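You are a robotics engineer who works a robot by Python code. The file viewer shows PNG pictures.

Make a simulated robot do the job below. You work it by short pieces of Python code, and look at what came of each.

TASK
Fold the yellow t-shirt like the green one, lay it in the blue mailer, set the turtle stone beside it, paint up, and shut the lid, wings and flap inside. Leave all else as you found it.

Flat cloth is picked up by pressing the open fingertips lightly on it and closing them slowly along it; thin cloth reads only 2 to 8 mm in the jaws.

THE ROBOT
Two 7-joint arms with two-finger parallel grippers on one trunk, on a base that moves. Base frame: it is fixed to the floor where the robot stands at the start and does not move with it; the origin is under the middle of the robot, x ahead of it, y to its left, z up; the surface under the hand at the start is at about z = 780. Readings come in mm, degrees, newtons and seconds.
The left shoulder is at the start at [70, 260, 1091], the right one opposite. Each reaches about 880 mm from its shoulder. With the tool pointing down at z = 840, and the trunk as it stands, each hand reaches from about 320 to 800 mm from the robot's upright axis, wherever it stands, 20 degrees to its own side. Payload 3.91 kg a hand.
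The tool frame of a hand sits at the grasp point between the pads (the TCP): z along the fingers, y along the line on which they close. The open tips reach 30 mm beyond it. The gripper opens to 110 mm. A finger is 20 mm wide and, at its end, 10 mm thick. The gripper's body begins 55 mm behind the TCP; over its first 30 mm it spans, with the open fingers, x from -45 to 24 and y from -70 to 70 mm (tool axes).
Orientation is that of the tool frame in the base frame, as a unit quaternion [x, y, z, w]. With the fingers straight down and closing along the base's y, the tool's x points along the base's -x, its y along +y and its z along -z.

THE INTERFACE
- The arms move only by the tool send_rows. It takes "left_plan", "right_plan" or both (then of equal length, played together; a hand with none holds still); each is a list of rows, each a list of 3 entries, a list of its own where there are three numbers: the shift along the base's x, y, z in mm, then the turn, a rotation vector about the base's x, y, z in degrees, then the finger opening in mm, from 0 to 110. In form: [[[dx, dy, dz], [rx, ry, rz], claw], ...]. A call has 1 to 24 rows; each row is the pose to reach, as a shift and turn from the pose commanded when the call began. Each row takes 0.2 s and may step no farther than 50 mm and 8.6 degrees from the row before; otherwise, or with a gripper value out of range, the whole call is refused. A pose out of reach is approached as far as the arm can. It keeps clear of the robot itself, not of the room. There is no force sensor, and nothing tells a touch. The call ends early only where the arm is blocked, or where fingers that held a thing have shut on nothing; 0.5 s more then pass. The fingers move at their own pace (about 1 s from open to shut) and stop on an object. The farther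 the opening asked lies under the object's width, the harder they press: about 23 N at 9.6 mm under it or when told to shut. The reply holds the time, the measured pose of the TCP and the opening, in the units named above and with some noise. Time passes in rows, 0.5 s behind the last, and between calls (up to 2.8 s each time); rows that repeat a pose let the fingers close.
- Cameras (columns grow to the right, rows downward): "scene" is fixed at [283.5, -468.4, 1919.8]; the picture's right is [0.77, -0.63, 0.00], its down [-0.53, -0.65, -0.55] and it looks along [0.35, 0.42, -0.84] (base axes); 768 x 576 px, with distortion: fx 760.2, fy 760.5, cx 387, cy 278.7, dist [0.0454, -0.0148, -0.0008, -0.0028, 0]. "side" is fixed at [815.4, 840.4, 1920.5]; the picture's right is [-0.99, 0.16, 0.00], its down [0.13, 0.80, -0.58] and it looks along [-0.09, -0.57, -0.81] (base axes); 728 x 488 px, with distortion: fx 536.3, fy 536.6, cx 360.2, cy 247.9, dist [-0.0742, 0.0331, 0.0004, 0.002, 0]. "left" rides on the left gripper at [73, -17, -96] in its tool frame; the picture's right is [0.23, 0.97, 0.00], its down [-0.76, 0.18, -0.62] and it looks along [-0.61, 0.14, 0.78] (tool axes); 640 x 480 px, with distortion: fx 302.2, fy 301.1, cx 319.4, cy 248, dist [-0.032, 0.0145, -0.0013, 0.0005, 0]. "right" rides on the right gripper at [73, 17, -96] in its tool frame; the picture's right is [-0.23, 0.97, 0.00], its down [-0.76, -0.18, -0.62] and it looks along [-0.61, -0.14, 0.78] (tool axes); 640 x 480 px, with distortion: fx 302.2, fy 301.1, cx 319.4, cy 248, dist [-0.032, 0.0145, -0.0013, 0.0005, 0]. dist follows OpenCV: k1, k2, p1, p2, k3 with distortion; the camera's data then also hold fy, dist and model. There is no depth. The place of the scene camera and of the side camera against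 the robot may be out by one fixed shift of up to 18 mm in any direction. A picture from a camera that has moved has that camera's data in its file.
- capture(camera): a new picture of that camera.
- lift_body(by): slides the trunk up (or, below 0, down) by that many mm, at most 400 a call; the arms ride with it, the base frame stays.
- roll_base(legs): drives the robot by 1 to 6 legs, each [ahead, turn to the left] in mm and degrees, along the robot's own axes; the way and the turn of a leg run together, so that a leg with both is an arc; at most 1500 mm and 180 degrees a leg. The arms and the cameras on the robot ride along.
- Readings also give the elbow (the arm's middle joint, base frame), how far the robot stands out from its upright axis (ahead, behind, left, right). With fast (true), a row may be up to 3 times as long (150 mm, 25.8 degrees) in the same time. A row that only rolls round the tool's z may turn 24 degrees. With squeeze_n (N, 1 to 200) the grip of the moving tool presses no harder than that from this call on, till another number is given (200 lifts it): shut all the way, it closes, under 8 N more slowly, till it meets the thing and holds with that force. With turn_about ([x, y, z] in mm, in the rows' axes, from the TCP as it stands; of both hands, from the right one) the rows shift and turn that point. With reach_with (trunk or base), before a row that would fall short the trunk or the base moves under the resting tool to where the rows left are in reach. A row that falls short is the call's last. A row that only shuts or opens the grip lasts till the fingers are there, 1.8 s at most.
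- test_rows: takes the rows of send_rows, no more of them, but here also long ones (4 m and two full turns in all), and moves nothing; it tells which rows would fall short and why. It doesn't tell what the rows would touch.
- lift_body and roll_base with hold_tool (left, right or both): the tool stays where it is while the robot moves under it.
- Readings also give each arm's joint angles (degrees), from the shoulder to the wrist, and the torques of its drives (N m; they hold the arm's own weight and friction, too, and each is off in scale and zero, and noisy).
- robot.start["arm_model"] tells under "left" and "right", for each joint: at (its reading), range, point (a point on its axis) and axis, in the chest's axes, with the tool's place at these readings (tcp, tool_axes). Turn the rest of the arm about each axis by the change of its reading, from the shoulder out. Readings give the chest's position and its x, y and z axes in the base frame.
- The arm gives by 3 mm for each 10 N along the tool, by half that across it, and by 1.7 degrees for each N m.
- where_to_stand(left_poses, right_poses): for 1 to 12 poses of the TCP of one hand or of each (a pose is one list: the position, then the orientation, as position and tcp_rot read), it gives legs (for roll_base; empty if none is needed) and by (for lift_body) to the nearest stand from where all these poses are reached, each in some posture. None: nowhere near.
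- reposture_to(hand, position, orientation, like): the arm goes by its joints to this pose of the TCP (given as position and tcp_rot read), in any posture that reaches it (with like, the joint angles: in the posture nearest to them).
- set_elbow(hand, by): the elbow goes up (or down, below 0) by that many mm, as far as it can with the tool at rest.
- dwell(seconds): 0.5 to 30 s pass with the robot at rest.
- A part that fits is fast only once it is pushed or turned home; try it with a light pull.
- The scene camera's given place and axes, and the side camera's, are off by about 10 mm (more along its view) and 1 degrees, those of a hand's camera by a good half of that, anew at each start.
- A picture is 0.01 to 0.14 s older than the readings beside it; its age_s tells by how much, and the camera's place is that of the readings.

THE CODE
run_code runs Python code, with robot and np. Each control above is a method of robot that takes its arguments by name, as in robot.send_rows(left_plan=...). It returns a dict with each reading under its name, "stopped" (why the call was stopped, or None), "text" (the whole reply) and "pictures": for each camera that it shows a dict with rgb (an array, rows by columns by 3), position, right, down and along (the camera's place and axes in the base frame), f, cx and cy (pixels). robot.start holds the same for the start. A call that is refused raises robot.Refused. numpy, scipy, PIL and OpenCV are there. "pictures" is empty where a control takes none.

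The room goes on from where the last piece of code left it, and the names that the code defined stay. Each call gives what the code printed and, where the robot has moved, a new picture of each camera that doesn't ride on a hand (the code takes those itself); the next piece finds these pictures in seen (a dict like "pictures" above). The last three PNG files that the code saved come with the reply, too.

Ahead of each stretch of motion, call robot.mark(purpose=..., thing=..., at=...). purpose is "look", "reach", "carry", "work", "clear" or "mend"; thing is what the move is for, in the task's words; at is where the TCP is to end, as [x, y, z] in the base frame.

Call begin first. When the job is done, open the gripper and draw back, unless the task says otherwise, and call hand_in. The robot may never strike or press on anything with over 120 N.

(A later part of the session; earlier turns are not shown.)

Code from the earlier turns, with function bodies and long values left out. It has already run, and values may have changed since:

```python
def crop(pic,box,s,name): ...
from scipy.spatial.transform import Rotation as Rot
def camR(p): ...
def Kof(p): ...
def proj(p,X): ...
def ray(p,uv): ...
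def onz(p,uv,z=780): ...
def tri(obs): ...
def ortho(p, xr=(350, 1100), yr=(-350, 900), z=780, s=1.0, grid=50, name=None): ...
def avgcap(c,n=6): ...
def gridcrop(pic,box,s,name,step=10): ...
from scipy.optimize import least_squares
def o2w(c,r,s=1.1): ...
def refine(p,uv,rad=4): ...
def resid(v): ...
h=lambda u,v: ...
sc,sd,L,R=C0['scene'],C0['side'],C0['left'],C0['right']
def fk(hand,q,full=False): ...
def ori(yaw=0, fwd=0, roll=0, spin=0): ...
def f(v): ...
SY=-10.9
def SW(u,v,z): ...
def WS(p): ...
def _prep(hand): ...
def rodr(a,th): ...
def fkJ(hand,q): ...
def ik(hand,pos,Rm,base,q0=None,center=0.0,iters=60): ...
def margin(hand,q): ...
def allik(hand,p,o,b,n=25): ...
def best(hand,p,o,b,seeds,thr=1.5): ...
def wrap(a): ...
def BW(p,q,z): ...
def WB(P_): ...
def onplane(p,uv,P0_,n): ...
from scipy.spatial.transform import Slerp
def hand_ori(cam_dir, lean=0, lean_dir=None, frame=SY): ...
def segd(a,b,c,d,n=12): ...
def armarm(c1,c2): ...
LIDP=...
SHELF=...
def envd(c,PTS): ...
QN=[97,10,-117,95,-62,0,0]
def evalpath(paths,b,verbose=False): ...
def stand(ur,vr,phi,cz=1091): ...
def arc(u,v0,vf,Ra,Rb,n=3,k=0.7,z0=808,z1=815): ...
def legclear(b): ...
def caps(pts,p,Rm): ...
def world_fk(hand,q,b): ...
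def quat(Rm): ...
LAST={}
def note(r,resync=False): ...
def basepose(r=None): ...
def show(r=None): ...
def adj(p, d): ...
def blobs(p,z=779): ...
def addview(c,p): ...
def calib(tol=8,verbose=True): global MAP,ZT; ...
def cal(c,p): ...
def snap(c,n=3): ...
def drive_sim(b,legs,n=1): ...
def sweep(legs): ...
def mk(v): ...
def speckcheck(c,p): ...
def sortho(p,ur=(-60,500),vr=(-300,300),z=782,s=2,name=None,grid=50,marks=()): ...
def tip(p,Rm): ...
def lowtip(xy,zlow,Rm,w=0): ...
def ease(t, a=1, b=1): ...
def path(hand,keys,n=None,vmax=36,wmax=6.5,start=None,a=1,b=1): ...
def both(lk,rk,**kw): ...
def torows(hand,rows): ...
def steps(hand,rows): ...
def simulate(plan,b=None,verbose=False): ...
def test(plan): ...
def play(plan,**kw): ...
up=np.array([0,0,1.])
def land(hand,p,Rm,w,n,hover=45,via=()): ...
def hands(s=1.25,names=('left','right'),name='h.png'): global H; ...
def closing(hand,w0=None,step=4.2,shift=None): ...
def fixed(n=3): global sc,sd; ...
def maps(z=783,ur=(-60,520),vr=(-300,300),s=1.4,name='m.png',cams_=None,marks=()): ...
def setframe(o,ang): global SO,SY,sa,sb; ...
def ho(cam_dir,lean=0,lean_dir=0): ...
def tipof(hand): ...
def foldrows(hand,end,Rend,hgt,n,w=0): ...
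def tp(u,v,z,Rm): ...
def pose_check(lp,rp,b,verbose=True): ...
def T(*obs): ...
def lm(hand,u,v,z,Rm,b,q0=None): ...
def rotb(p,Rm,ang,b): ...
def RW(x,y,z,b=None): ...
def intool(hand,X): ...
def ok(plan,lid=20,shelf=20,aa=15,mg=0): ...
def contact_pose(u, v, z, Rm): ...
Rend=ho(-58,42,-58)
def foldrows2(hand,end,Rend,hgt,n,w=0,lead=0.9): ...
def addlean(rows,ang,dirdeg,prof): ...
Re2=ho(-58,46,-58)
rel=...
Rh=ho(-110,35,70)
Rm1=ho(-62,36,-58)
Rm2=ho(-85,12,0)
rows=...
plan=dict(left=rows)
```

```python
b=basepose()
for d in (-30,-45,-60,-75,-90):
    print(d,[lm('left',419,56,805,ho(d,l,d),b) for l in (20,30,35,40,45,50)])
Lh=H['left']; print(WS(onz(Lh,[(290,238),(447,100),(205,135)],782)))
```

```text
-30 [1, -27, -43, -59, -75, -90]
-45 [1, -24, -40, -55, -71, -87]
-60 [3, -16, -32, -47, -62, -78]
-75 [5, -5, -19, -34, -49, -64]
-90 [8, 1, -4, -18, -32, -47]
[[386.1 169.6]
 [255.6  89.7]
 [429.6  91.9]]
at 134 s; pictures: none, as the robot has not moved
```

```python
Rp=ho(-104.6,59,75.4); pp=contact_pose(380.3,146.5,780.5,Rp)
rows=path('left',[(pp+up*30,Rp,27),(pp+up*7,Rp,27)],8,b=0.6)+[(pp+up*2.5,Rp,27),(pp,Rp,27)]
plan=dict(left=rows)
if ok(plan):
    robot.mark(purpose='reach',thing='yellow t-shirt',at=pp.tolist())
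    play(plan); hands(names=('left',),s=2)
```

```text
{'left': {'n': 10, 'step': [18.1, 4.3], 'margin': 21, 'j7': (-148, -144), 'lid': 512, 'shelf': 378}, 'aa': 416}
t 136.9 stopped None base [ 297.6  548.5  -39.  1093.5]
left [978.2 618.  805.5] dev [ 0.  -0.5  1.8] [-0.2  0.  -0.1] w 27.1 q [  87.   75. -116.   79.  -28.   57. -140.] elb [837.0, 909.0, 1074.0] tq [10.77, 0.28, 6.67, -0.62, 0.51, -0.1, -0.19]
right [439.   86.5 934.5] dev [-0.7 -0.2 -0.1] [-0.  -0.2 -0. ] w 37.2 q [ 126.   42. -116.  134.  -71.   18.   80.] elb [240.0, -35.0, 1260.0] tq [18.43, -3.66, 6.97, -2.9, 0.1, 0.02, 0.17]
at 137 s; pictures: scene, side, h.png
```

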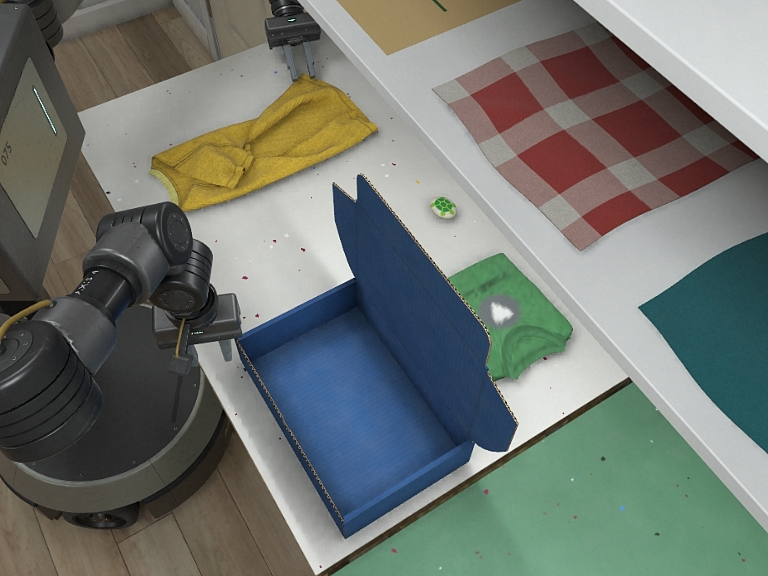

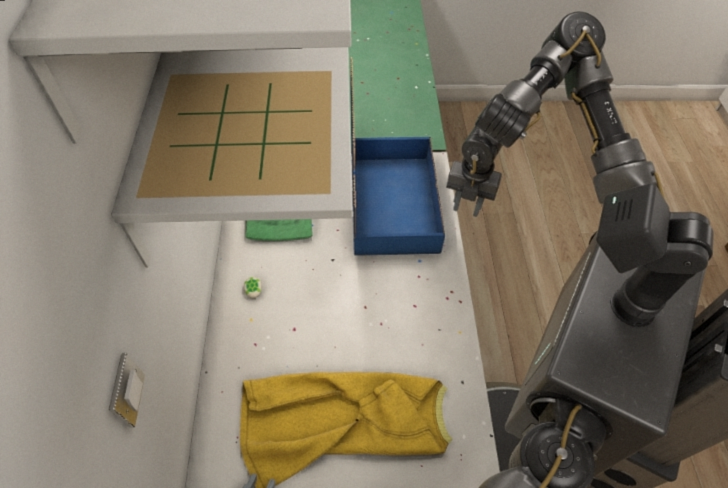

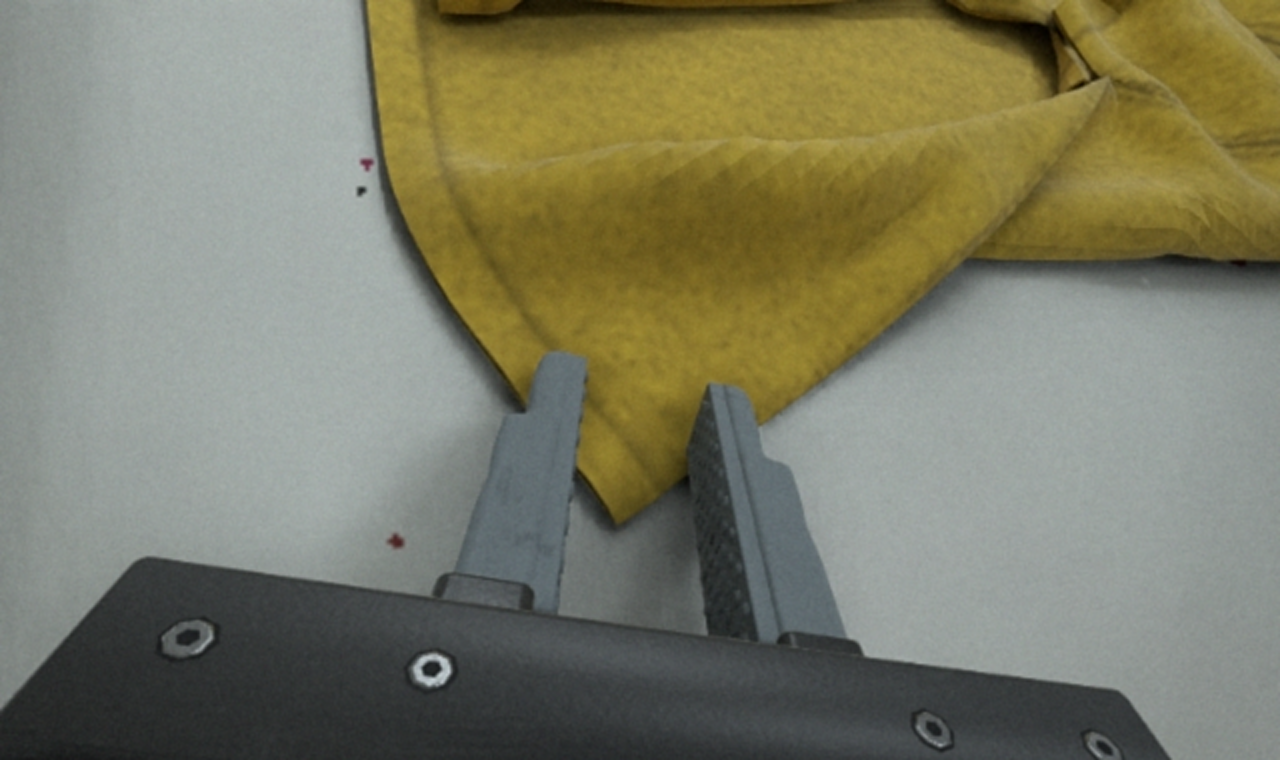

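```python
robot.mark(purpose='work',thing='yellow t-shirt',at=tp(418,62,812,ho(-65,26,-92)).tolist())
play(dict(left=closing('left',step=4)))
if LAST['left_gripper_width']>1.2:
    Ra=ho(-95,32,80); Rb=ho(-78,2,-90); Rc=ho(-65,26,-92)
    rows=path('left',[(tp(392,132,812,Ra),Ra,0),(tp(411,102,828,Rb),Rb,0),(tp(418,64,814,Rc),Rc,0)],18)
    plan=dict(left=rows)
    if ok(plan): play(plan)
hands(names=('left',),s=2); maps(z=786); gridcrop(sc,(140,50,390,235),6,'a.png',step=20);
```

```text
t 140.3 stopped None base [ 297.7  548.3  -39.  1093.5]
left [977.7 618.1 805.7] dev [-0.5 -0.4  2. ] [-0.4 -0.4 -0.2] w 2.1 q [  87.   76. -116.   80.  -28.   57. -140.] elb [836.0, 910.0, 1074.0] tq [11.21, 1.02, 6.4, -0.33, 0.37, 0.08, -0.28]
right [439.1  86.4 934.6] dev [-0.6 -0.3  0. ] [-0.  -0.2 -0. ] w 37.2 q [ 126.   42. -116.  134.  -71.   18.   80.] elb [240.0, -35.0, 1260.0] tq [18.76, -3.63, 7.39, -2.92, -0.02, 0.06, 0.11]
{'left': {'n': 18, 'step': [10.0, 6.5], 'margin': 4, 'j7': (-141, -80), 'lid': 265, 'shelf': 153}, 'aa': 416}
t 144.8 stopped None base [ 298.1  548.1  -39.  1092.5]
left [990.6 498.2 841.3] dev [-0.5 -0.7  0.3] [ 0.1 -0.1 -0.1] w 1.9 q [ 108.   20. -140.   74.  -80.   22.  -82.] elb [859.0, 572.0, 1184.0] tq [25.09, -1.68, 4.34, -2.9, -0.84, -0.18, -0.26]
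right [439.4  86.1 934.4] dev [-0.3 -0.6 -0.2] [0. 0. 0.] w 37.2 q [ 126.   42. -116.  134.  -71.   18.   80.] elb [240.0, -35.0, 1259.0] tq [18.66, -3.56, 7.23, -2.99, 0.05, 0.01, 0.1]
at 145 s; pictures: scene, side, h.png, m.png, a.png
```

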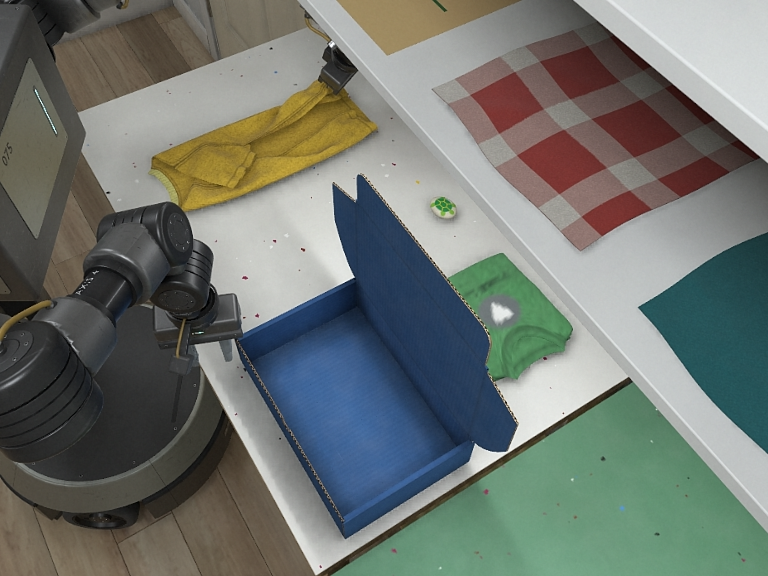

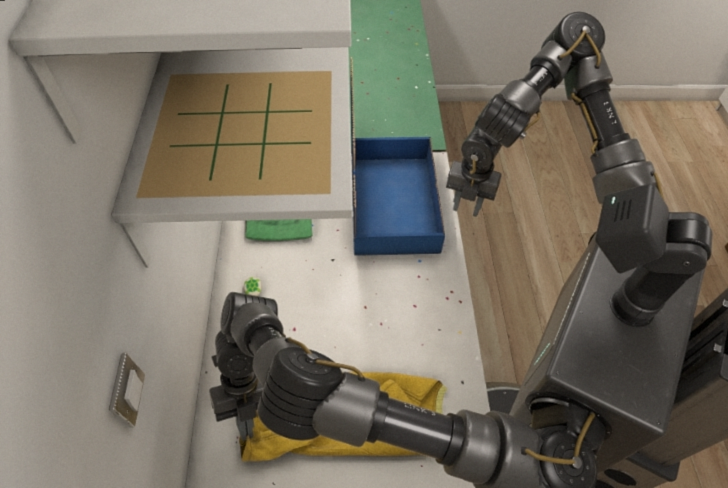

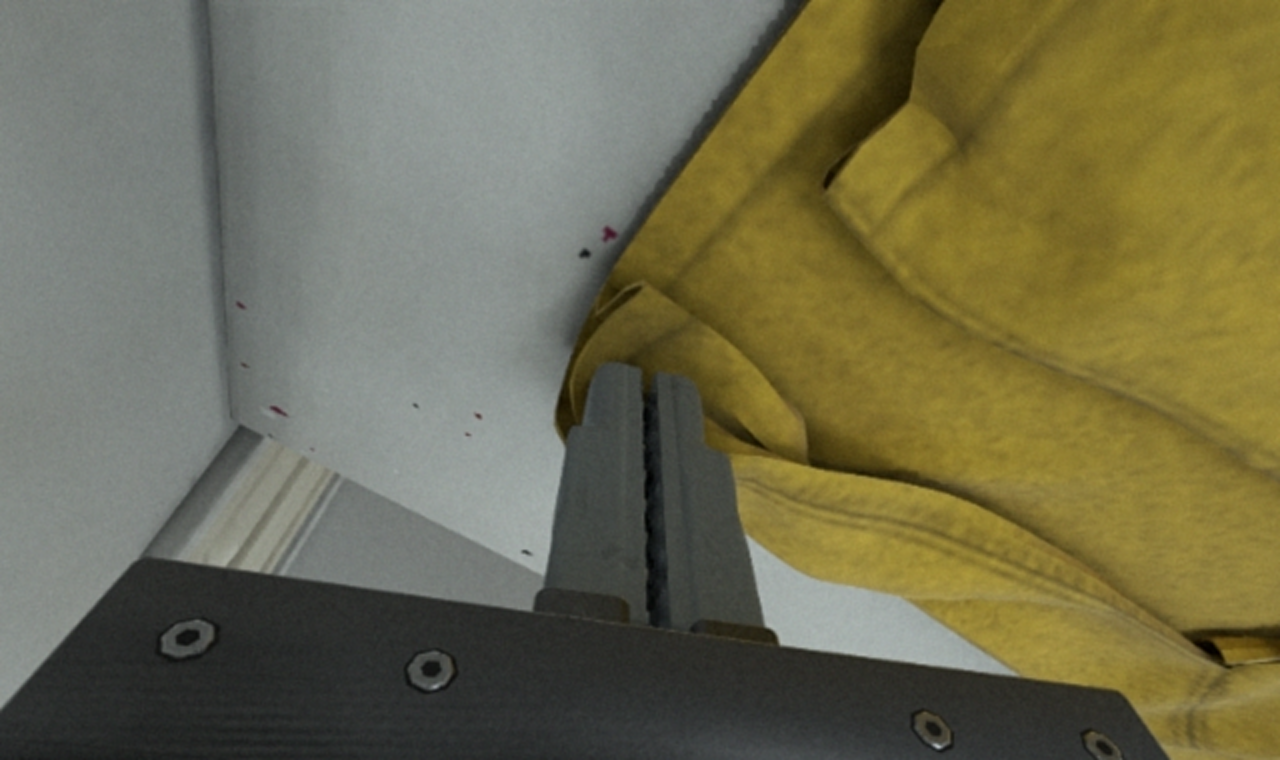

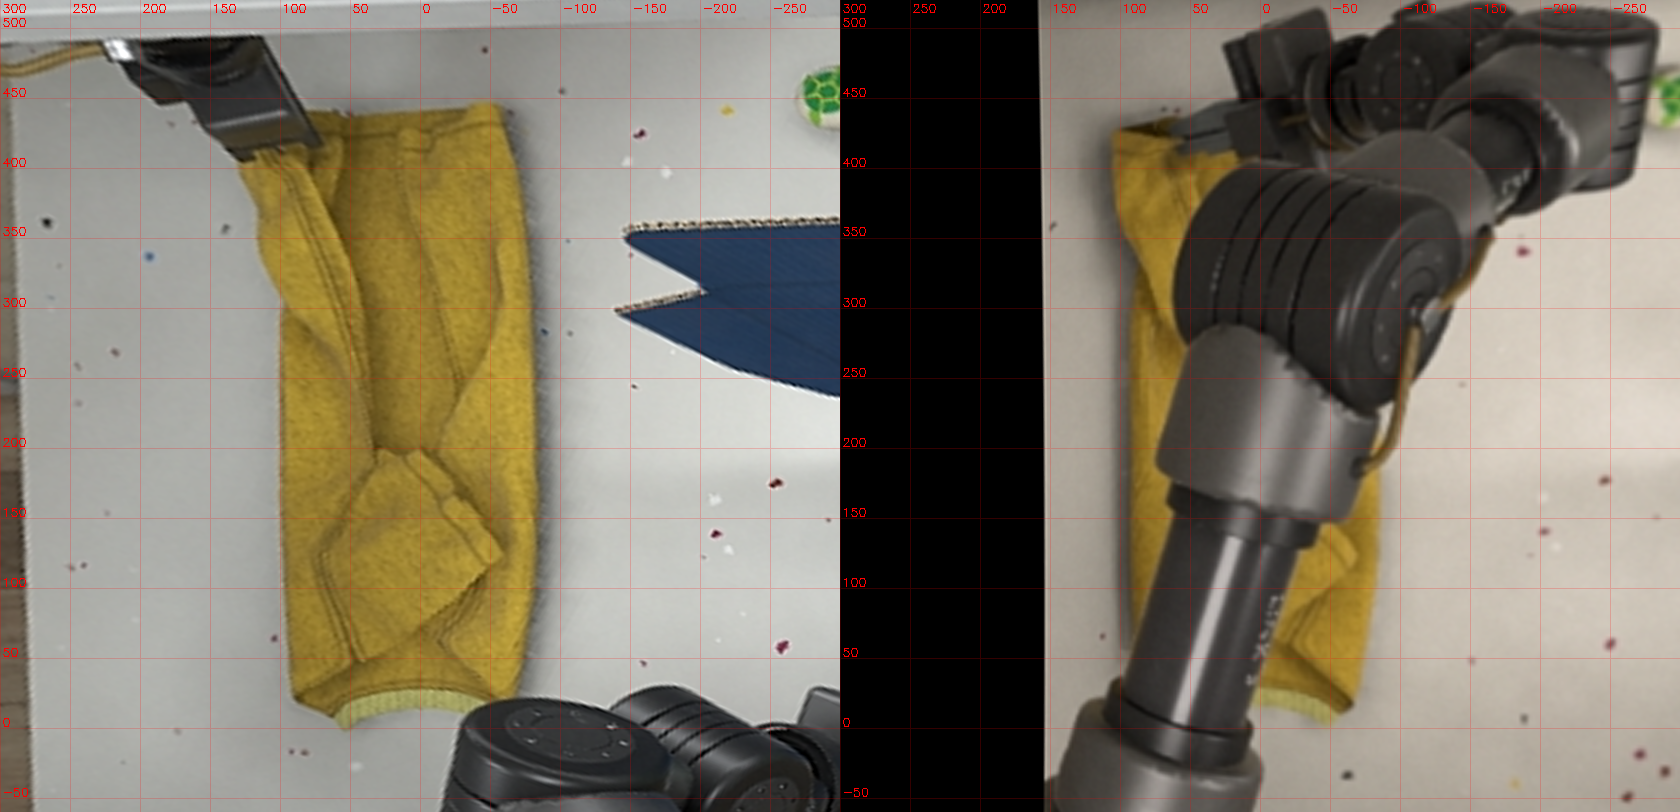

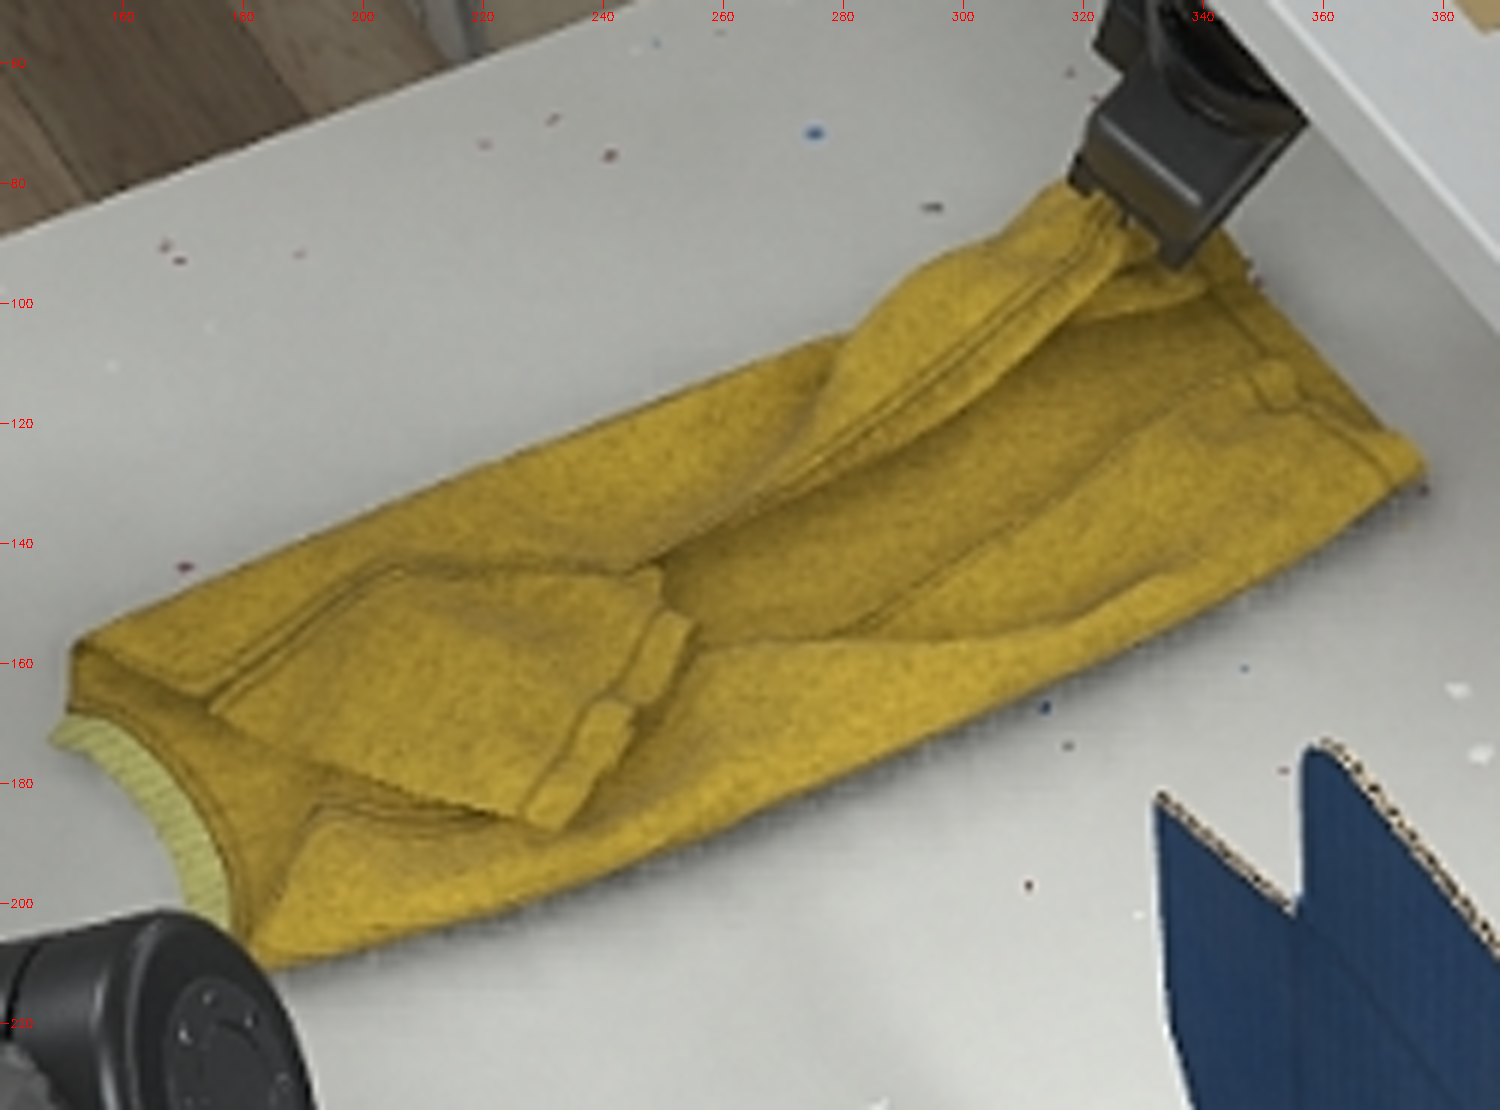

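```python
Rc=ho(-65,26,-92); Rc2=ho(-65,25,-95)
rel=[(tp(419,56,813,Rc),Rc,0),(tp(420,48,810,Rc2),Rc2,0),(tp(420,42,806,Rc2),Rc2,0),(tp(420,39,804,Rc2),Rc2,9),(tp(421,35,803,Rc2),Rc2,18),(tp(422,27,803,Rc2),Rc2,24)]
Rn=ho(-55,12,-110); Rm=ho(10,8,150)
rows=rel+path('left',[(tp(420,8,815,Rc2),Rc2,26),(tp(385,10,865,Rn),Rn,28),(tp(300,110,900,Rm),Rm,30)],14,start=rel[-1],a=0.6)
plan=dict(left=rows)
if ok(plan):
    robot.mark(purpose='clear',thing='yellow t-shirt',at=rows[-1][0].tolist()); play(plan)
hands(names=('left',),s=2); maps(z=788); gridcrop(sc,(140,50,390,235),6,'a.png',step=20);
```

```text
{'left': {'n': 20, 'step': [26.2, 7.6], 'margin': 4, 'j7': (-81, 14), 'lid': 221, 'shelf': 97}, 'aa': 416}
t 149.9 stopped None base [ 298.2  548.2  -39.  1093. ]
left [881.  578.4 929.8] dev [-0.3 -0.3  0.1] [ 0.1 -0.  -0.2] w 29.7 q [ 130.   59. -123.  127.  -76.   10.   14.] elb [849.0, 837.0, 1221.0] tq [14.47, -7.74, 7.2, -2.05, 0.01, -0.16, -0.32]
right [439.5  86.3 934.4] dev [-0.2 -0.4 -0.2] [0. 0. 0.] w 37.2 q [ 126.   42. -116.  134.  -71.   18.   80.] elb [240.0, -35.0, 1260.0] tq [18.8, -3.72, 7.08, -3.0, -0.01, 0.06, 0.11]
at 150 s; pictures: scene, side, h.png, m.png, a.png
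```

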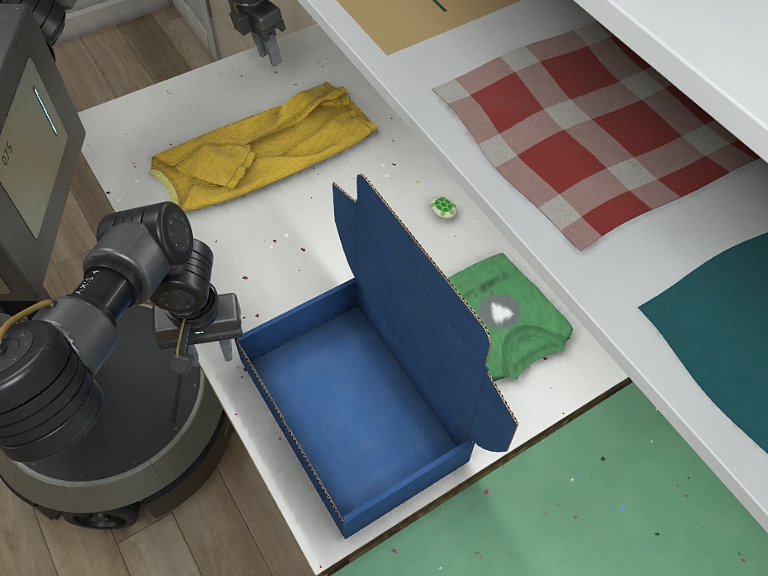

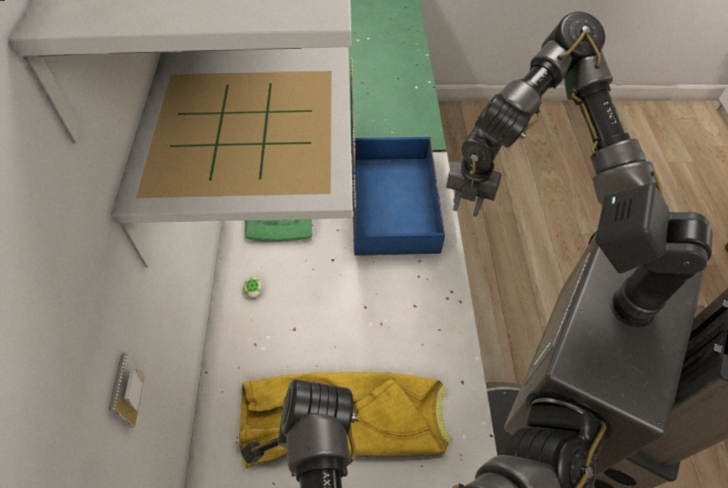

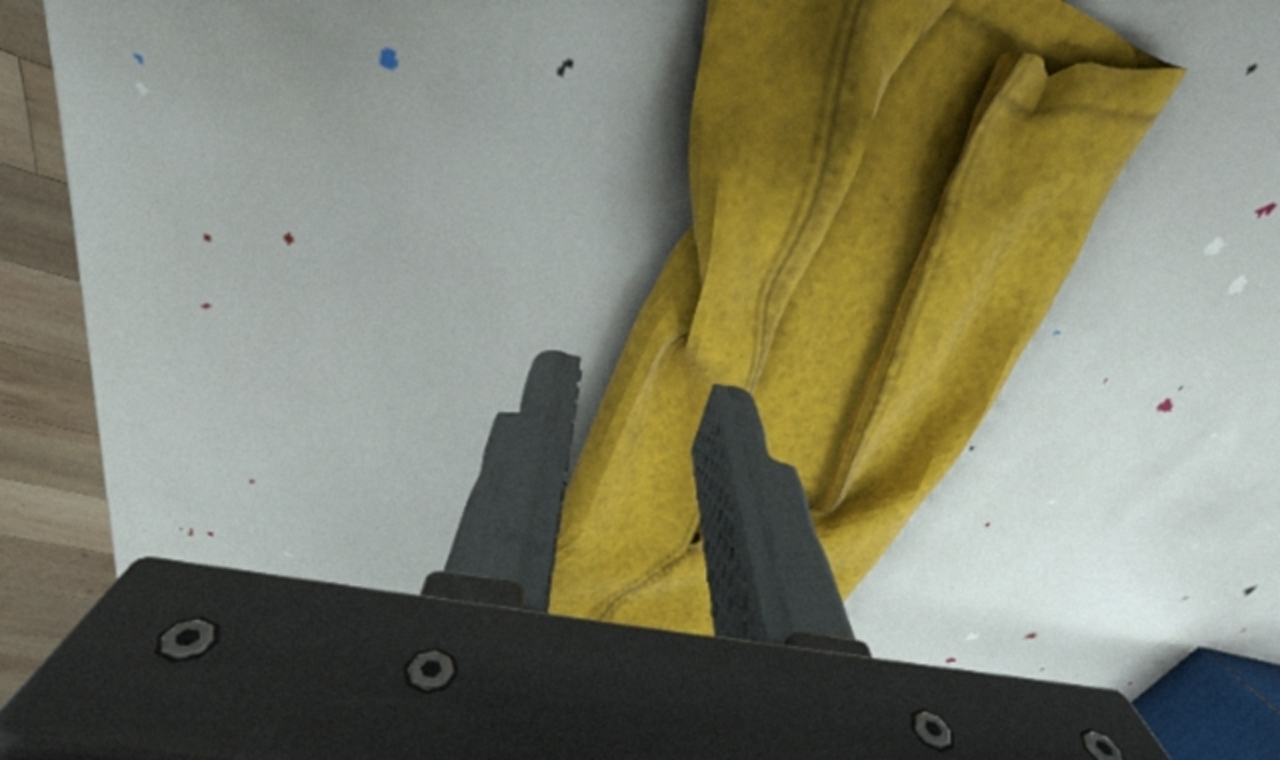

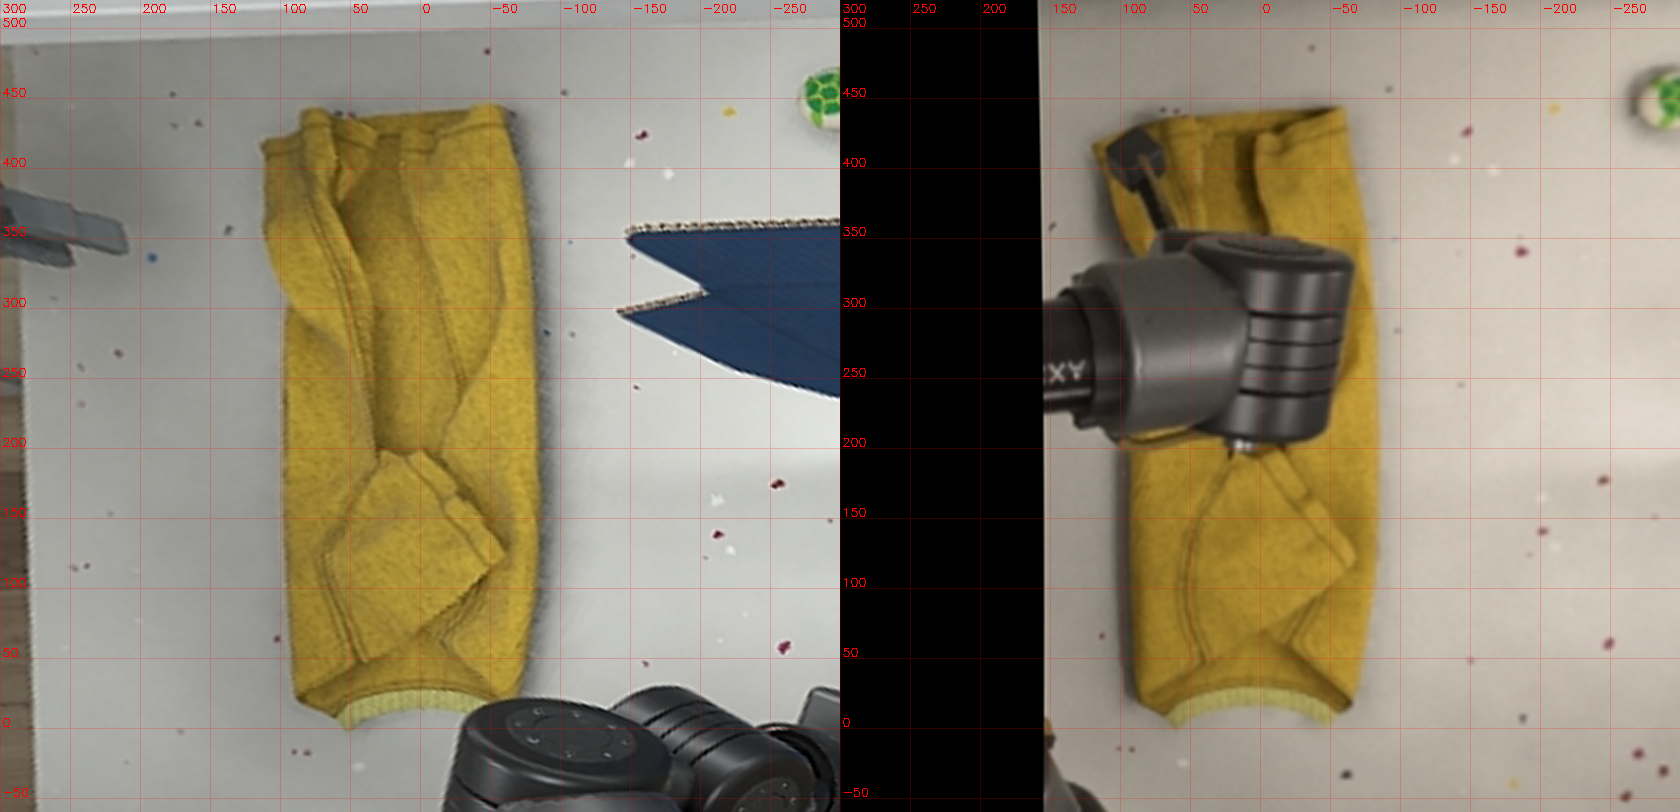

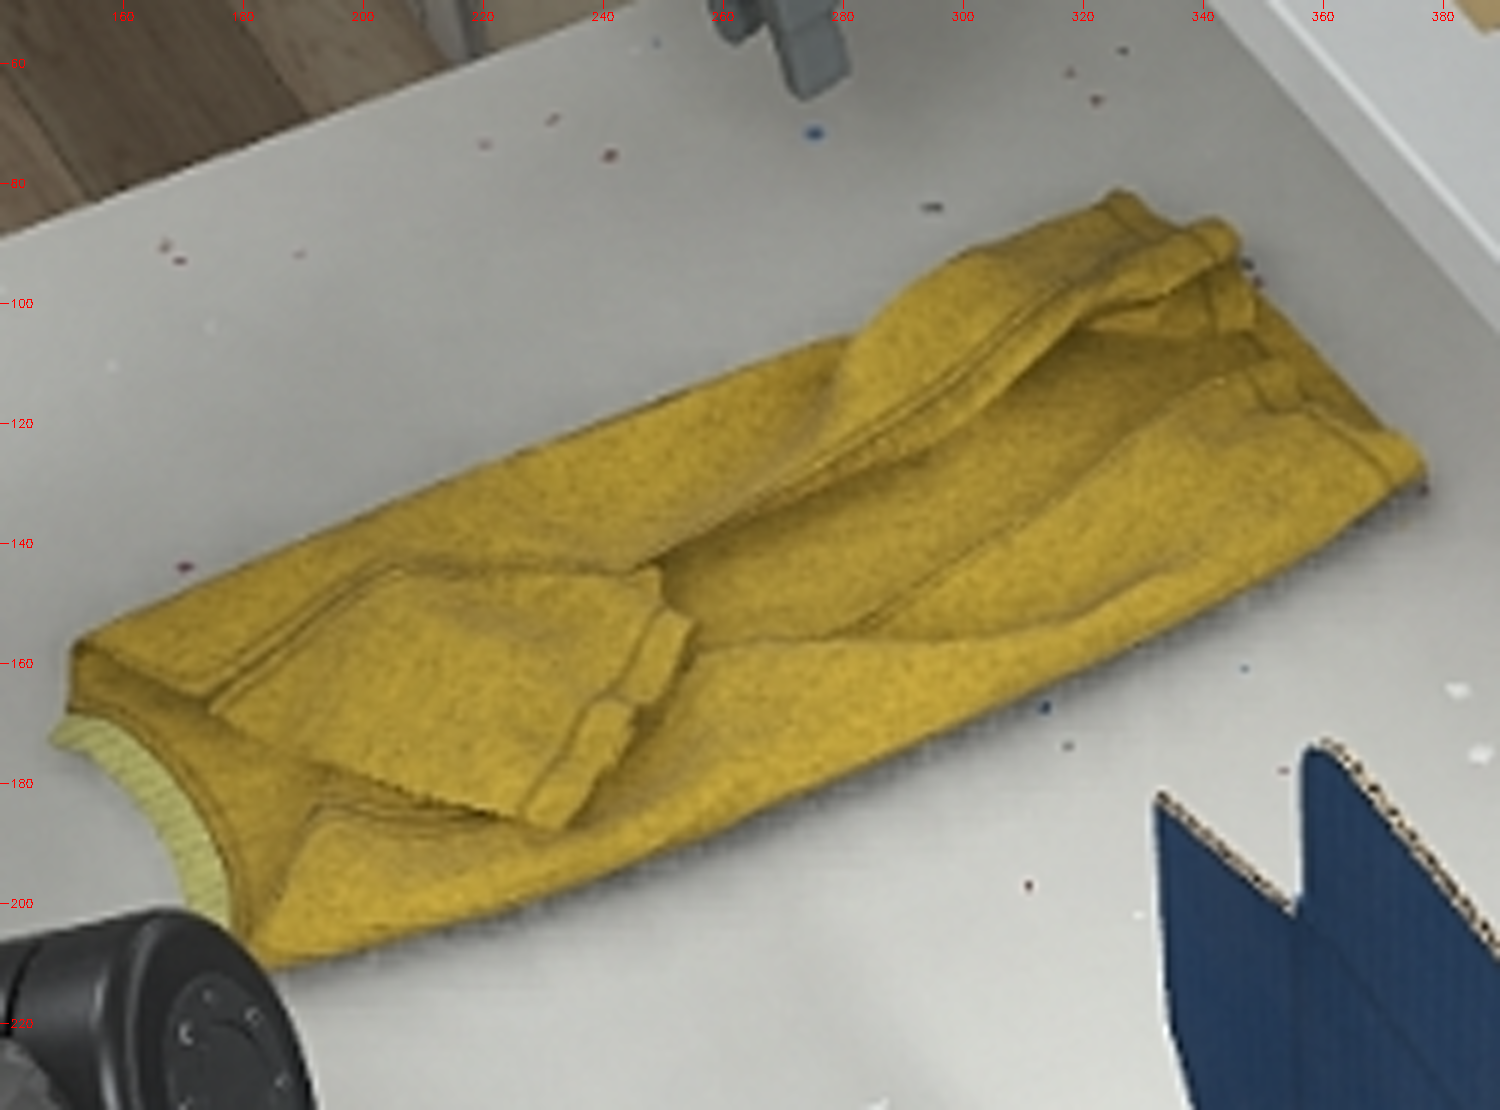

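```python
def halfpath(sgn,v0,v1,ue,psi=48,l0=56,l1=42,upull=-35,n=None):
    Ra=ho(-sgn*psi,l0,sgn*(180-psi)); Rz=ho(sgn*psi,l1,sgn*psi)
    sl=Slerp([0,1],Rot.from_matrix([Ra,Rz])); R=lambda s:sl(s).as_matrix()
    keys=[(35,v0,791,0),(15,v0,850,0.22),(upull,v0,935,0.45),(45,(v0*2+v1)/3,985,0.65),(ue-75,(v0+2*v1)/3,935,0.87),(ue,v1,832,1.0)]
    return [(tp(u,v,z,R(s)),R(s),0) for u,v,z,s in keys]
for ur,cz in [(-390,1091),(-390,1160),(-420,1091),(-420,1150)]:
    bb_=stand(ur,0,0,cz)
    paths={'left':[k[:2] for k in halfpath(1,76,90,235)],'right':[k[:2] for k in halfpath(-1,-55,-42,235)]}
    print(ur,cz,evalpath(paths,bb_,ur==-390 and cz==1160))
```

```text
-390 1091 {'left': [3, -17, -13, 25, 29, 5], 'left_env': (397, 257), 'right': [4, -12, -7, 27, 29, 6], 'right_env': (112, 56), 'aa': [113, 91, 59, 54, 72, 94]}
left [604. 606. 808.] [  48.   47.  -98.  132.    7.  -47. -124.] 0.0 [ 541. 1043.  970.]
left [587. 604. 873.] [  92.   30. -116.  143.  -43.  -51.  -23.] 0.1 [ 661.  929. 1156.]
left [545. 609. 962.] [ 136.    8. -146.  143.   -9.  -15.   15.] 15.2 [ 580.  811. 1413.]
left [ 632.  599. 1013.] [ 123.   27. -118.  121.  -41.   21.   24.] 0.0 [ 617.  922. 1337.]
left [754. 585. 960.] [ 106.   18. -117.   77.  -54.   49.   14.] 0.0 [ 665.  854. 1246.]
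left [833. 579. 854.] [  88.    0. -145.   30.  -22.   85.   34.] 0.2 [ 667.  748. 1122.]
right [577. 440. 808.] [  48.   43.  -98.  131.    8.  -50. -124.] 0.0 [392.  41. 960.]
right [562. 446. 873.] [  93.   24. -117.  141.  -45.  -52.  -17.] 0.1 [ 546.  128. 1167.]
right [520. 456. 962.] [ 137.    2. -146.  143.   -6.  -18.   19.] 8.8 [ 486.  269. 1420.]
right [ 607.  447. 1013.] [ 123.   22. -118.  120.  -38.   20.   28.] 0.0 [ 500.  144. 1345.]
right [729. 430. 960.] [ 105.   13. -116.   75.  -52.   49.   19.] 0.0 [ 563.  191. 1246.]
right [807. 420. 854.] [  86.   -4. -145.   26.  -14.   85.   44.] 0.2 [ 589.  292. 1111.]
-390 1160 {'left': [12, 1, -15, 23, 30, 2], 'left_env': (397, 257), 'right': [13, 3, -9, 24, 31, 2], 'right_env': (93, 51), 'aa': [113, 91, 59, 54, 72, 94]}
-420 1091 {'left': [8, 1, 2, 29, 25, -2], 'left_env': (397, 246), 'right': [9, 3, 4, 29, 26, -7], 'right_env': (120, 56), 'aa': [113, 91, 59, 54, 72, 94]}
-420 1150 {'left': [15, 6, 1, 29, 25, -14], 'left_env': (397, 247), 'right': [16, 7, 3, 30, 26, -17], 'right_env': (106, 50), 'aa': [113, 91, 59, 54, 72, 94]}
at 150 s; pictures: none, as the robot has not moved
```

```python
def halfkeys(sgn,v0,v1,u0=42,ue=398,ldir=95,n=9):
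    out=[]
    for s in np.linspace(0,1,n):
        th=np.pi*s; uc=(u0+ue)/2; r=(ue-u0)/2
        u=uc-r*np.cos(th); z=783+47*s+(r-12)*np.sin(th); v=v0+(v1-v0)*s
        lean=np.interp(s,[0,0.25,0.8,1],[15,62,68,58]); cam=np.interp(s,[0,0.1,1],[0,8,158])
        Rm=ho(sgn*cam,lean,sgn*ldir); out.append((tp(u,v,z,Rm),Rm,0))
    return out
for ur,vr,cz in [(-269,-33,1091),(-269,-33,1160),(-300,-25,1091),(-300,-25,1150)]:
  for phi in (2,5):
    bb_=stand(ur,vr,phi,cz)
    paths={'left':[k[:2] for k in halfkeys(1,82,92)],'right':[k[:2] for k in halfkeys(-1,-62,-52)]}
    print(ur,vr,cz,phi,evalpath(paths,bb_,ur==-269 and cz==1091 and phi==5))
```

```text
-269 -33 1091 2 {'left': [-5, -18, 4, 13, 27, 43, 53, 47, 40], 'left_env': (408, 296), 'right': [3, -19, -3, 9, 23, 38, 53, 53, 46], 'right_env': (-44, 2), 'aa': [37, 126, 131, 131, 132, 132, 132, 131, 130]}
left [626. 597. 812.] [ 102.   18. -113.  143.  -56.  -15.   23.] 0.1 [ 757.  843. 1157.]
left [640. 607. 876.] [ 123.   30. -146.  143.   -6.   -9.    5.] 7.8 [ 698.  933. 1250.]
left [679. 610. 926.] [  99.   57. -113.  138.  -15.    6.   15.] 0.1 [ 638. 1065. 1115.]
left [736. 603. 967.] [  97.   55. -101.  128.  -21.   16.   41.] 0.0 [ 649. 1055. 1116.]
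left [804. 593. 985.] [ 94.  50. -95. 114. -25.  25.  60.] 0.0 [ 673. 1031. 1109.]
left [871. 584. 978.] [ 90.  44. -91.  98. -28.  32.  75.] 0.0 [ 700.  997. 1093.]
left [929. 576. 947.] [ 86.  36. -88.  81. -32.  39.  86.] 0.0 [ 724.  956. 1068.]
left [967. 570. 901.] [ 84.  29. -89.  65. -39.  44.  97.] 0.0 [ 743.  910. 1053.]
left [980. 568. 846.] [ 82.  23. -90.  55. -45.  43. 109.] 0.0 [ 753.  872. 1039.]
right [600. 440. 812.] [ 112.    4. -125.  143.  -42.  -21.   41.] 0.3 [ 708.  234. 1215.]
right [611. 428. 876.] [ 122.   20. -146.  143.   -1.  -16.   19.] 28.8 [ 661.  126. 1263.]
right [648. 416. 926.] [ 107.   49. -130.  143.   -0.  -10.   19.] 13.1 [ 592.  -26. 1151.]
right [705. 408. 967.] [ 103.   53. -110.  137.  -15.   -3.   49.] 0.1 [ 575.  -42. 1136.]
right [772. 398. 985.] [  98.   52. -100.  124.  -19.    8.   68.] 0.0 [ 586.  -35. 1123.]
right [840. 388. 978.] [ 92.  48. -95. 109. -22.  17.  83.] 0.0 [ 608.  -18. 1100.]
right [897. 379. 947.] [ 86.  43. -91.  95. -23.  24.  96.] 0.0 [ 630.    5. 1069.]
right [935. 375. 901.] [ 82.  37. -88.  82. -29.  28. 109.] 0.0 [ 652.   35. 1046.]
right [949. 376. 846.] [ 79.  32. -87.  74. -37.  27. 123.] 0.0 [ 667.   62. 1026.]
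-269 -33 1091 5 {'left': [1, -8, 6, 16, 30, 46, 52, 45, 39], 'left_env': (408, 315), 'right': [1, -29, -13, 7, 20, 35, 49, 55, 47], 'right_env': (-44, -8), 'aa': [37, 126, 131, 131, 132, 132, 132, 131, 130]}
-269 -33 1160 2 {'left': [5, 1, 8, 16, 29, 45, 51, 44, 37], 'left_env': (408, 310), 'right': [9, 1, 5, 12, 25, 40, 56, 50, 44], 'right_env': (-39, 58), 'aa': [37, 126, 131, 131, 132, 132, 132, 131, 130]}
-269 -33 1160 5 {'left': [7, 3, 11, 19, 32, 48, 45, 40, 28], 'left_env': (408, 312), 'right': [7, -9, 3, 10, 22, 37, 53, 54, 47], 'right_env': (-39, -11), 'aa': [37, 126, 131, 131, 132, 132, 132, 131, 130]}
-300 -25 1091 2 {'left': [5, 2, 9, 19, 34, 48, 45, 40, 30], 'left_env': (408, 318), 'right': [7, 1, 6, 15, 29, 45, 53, 47, 41], 'right_env': (-39, 75), 'aa': [37, 126, 131, 131, 132, 132, 132, 131, 130]}
-300 -25 1091 5 {'left': [8, 4, 12, 22, 37, 46, 43, 35, 21], 'left_env': (408, 320), 'right': [5, -9, 3, 13, 26, 42, 57, 50, 43], 'right_env': (-40, 25), 'aa': [37, 126, 131, 131, 132, 132, 132, 131, 130]}
-300 -25 1150 2 {'left': [10, 5, 13, 22, 36, 47, 44, 36, 20], 'left_env': (408, 315), 'right': [12, 4, 9, 18, 31, 48, 48, 43, 32], 'right_env': (-37, 84), 'aa': [37, 126, 131, 131, 132, 132, 132, 131, 130]}
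-300 -25 1150 5 {'left': [12, 8, 15, 24, 39, 45, 42, 28, 14], 'left_env': (408, 317), 'right': [9, 2, 7, 15, 28, 44, 50, 45, 39], 'right_env': (-41, 79), 'aa': [37, 126, 131, 131, 132, 132, 132, 131, 130]}
at 150 s; pictures: none, as the robot has not moved
```

```python
def halfkeys(sgn,v0,v1,u0=42,ue=398,n=13,L=(15,60,60,45),Dd=(95,95,105,120),camend=160):
    out=[]
    for s in np.linspace(0,1,n):
        th=np.pi*s; uc=(u0+ue)/2; r=(ue-u0)/2
        u=uc-r*np.cos(th); z=783+47*s+(r-12)*np.sin(th); v=v0+(v1-v0)*s
        lean=np.interp(s,[0,0.3,0.5,1],L); dd=np.interp(s,[0,0.3,0.5,1],Dd); cam=np.interp(s,[0,0.1,1],[0,8,camend])
        Rm=ho(sgn*cam,lean,sgn*dd); out.append((tp(u,v,z,Rm),Rm,0))
    return out
def evalone(hand,keys,b,q0=QN,center=3):
    q=ik(hand,keys[0][0],keys[0][1],b,q0,center=8)[0]; ms=[];ld=[];sh=[];el=[]
    for p,Rm,_ in keys:
        q,e,pts=ik(hand,p,Rm,b,q,center=center,iters=30); c=caps(pts,p,Rm)
        ms.append(int(min(margin(hand,q),q[3]-15)) if e<1.5 else -int(e)); ld.append(int(envd(c,LIDP))); sh.append(int(envd(c,SHELF))); el.append(pts[3])
    return ms,ld,sh,np.array(el)
for ur,vr,phi,cz in [(-330,0,0,1091),(-330,0,0,1170),(-340,40,-3,1091),(-340,40,-3,1170),(-340,40,0,1170)]:
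    bb_=stand(ur,vr,phi,cz); print((ur,vr,phi,cz),'leg',legclear(bb_))
    for L,Dd in [((15,60,55,45),(95,95,105,120)),((15,55,48,38),(95,95,110,125))]:
        ms,ld,sh,el=evalone('right',halfkeys(-1,-62,-52,L=L,Dd=Dd),bb_); print('  R',min(ms),ld,min(sh))
    ms,ld,sh,el=evalone('left',halfkeys(1,82,92),bb_); print('  L',ms)
```

```text
(-330, 0, 0, 1091) leg 61
  R 7 [41, 49, 85, 88, 63, 59, 59, 46, 36, 32, 14, -3, -8] 93
  R 7 [41, 46, 78, 98, 77, 85, 75, 60, 49, 40, 33, 24, 13] 67
  L [10, 6, 7, 11, 17, 23, 30, 40, 45, 42, 40, 39, 38]
(-330, 0, 0, 1170) leg 61
  R 12 [37, 47, 85, 81, 60, 56, 57, 41, 32, 31, 22, 7, 1] 90
  R 12 [37, 43, 76, 90, 73, 79, 68, 54, 44, 38, 34, 33, 23] 64
  L [17, 11, 11, 15, 21, 26, 32, 41, 46, 43, 42, 41, 40]
(-340, 40, -3, 1091) leg 44
  R 10 [70, 95, 129, 96, 69, 63, 62, 62, 59, 44, 29, 19, 19] 93
  R 10 [70, 92, 126, 104, 82, 87, 95, 82, 74, 71, 57, 46, 41] 69
  L [12, 7, 7, 11, 17, 23, 30, 39, 45, 42, 40, 39, 38]
(-340, 40, -3, 1170) leg 44
  R 15 [68, 93, 120, 91, 67, 61, 61, 62, 55, 50, 37, 30, 30] 90
  R 15 [68, 88, 123, 99, 79, 85, 90, 77, 69, 69, 64, 55, 52] 65
  L [19, 13, 12, 15, 20, 25, 32, 41, 46, 44, 42, 41, 40]
(-340, 40, 0, 1170) leg 44
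  R 12 [56, 82, 118, 90, 66, 61, 60, 58, 49, 47, 33, 21, 19] 90
  R 12 [56, 76, 113, 98, 79, 85, 86, 72, 63, 59, 56, 47, 40] 65
  L [22, 16, 14, 18, 23, 28, 35, 44, 45, 42, 41, 40, 39]
at 150 s; pictures: none, as the robot has not moved
```

```python
b=basepose(); S3=stand(-338,38,-3)
def mk(v): return [[v[0],v[1]],[v[2],S3[2]-b[2]-v[1]]]
s=least_squares(lambda v:np.r_[np.array(drive_sim(b,mk(v))[-1][:2])-S3[:2],0.02*v[1],0.01*(v[0]-2*v[2])],[-70,-20,-30]); legs=[[round(float(a),1),round(float(t),1)] for a,t in mk(s.x)]
print(legs,sweep(legs),drive_sim(b,legs)[-1],S3)
```

```text
[[-58.1, -23.5], [-24.0, 50.3]] [113.  62.  31.] [np.float64(243.2093136156396), np.float64(606.9600448896101), np.float64(-12.18463208611223), 1093.0] [np.float64(243.24080660743397), np.float64(606.9712468639799), -12.2, 1091]
at 150 s; pictures: none, as the robot has not moved
```

```python
robot.mark(purpose='reach',thing='yellow t-shirt',at=SW(40,-62,812).tolist())
r=robot.roll_base(legs=legs); note(r,True); show(); print(WS(np.array(basepose()[:2])),basepose()[2]-SY)
RLs=ho(0,15,90); RRs=ho(0,15,-90)
plan=both([(tp(42,86,850,RLs),RLs,32)],[(tp(42,-68,850,RRs),RRs,32)])
if ok(plan): play(plan)
hands(); maps(z=788)
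```

```text
t 153.2 stopped stopped in leg 1: the robot was blocked (the scanner: something stands in the base's way); the commanded pose is now the measured one base [ 285.8  559.5  -45.6 1093. ]
left [868.3 522.8 929.8] dev [0. 0. 0.] [0. 0. 0.] w 29.7 q [ 130.   59. -123.  127.  -76.   10.   14.] elb [866.0, 783.0, 1221.0] tq [14.13, -8.28, 7.45, -1.82, 0.1, -0.19, -0.27]
right [373.3  84.4 934.5] dev [0. 0. 0.] [0. 0. 0.] w 37.2 q [ 126.   42. -116.  134.  -71.   18.   80.] elb [161.0, -13.0, 1260.0] tq [18.38, -3.95, 7.37, -2.78, -0.04, 0.02, 0.1]
[-288.4   -2.1] -36.35908404892798
{'left': {'n': 24, 'step': [13.4, 0.6], 'margin': -119, 'j7': (15, 25), 'lid': 327, 'shelf': 157}, 'right': {'n': 24, 'step': [21.9, 6.1], 'margin': 6, 'j7': (0, 79), 'lid': 158, 'shelf': 182}, 'aa': 48}
NOT RUN
at 153 s; pictures: scene, side, h.png, m.png
```

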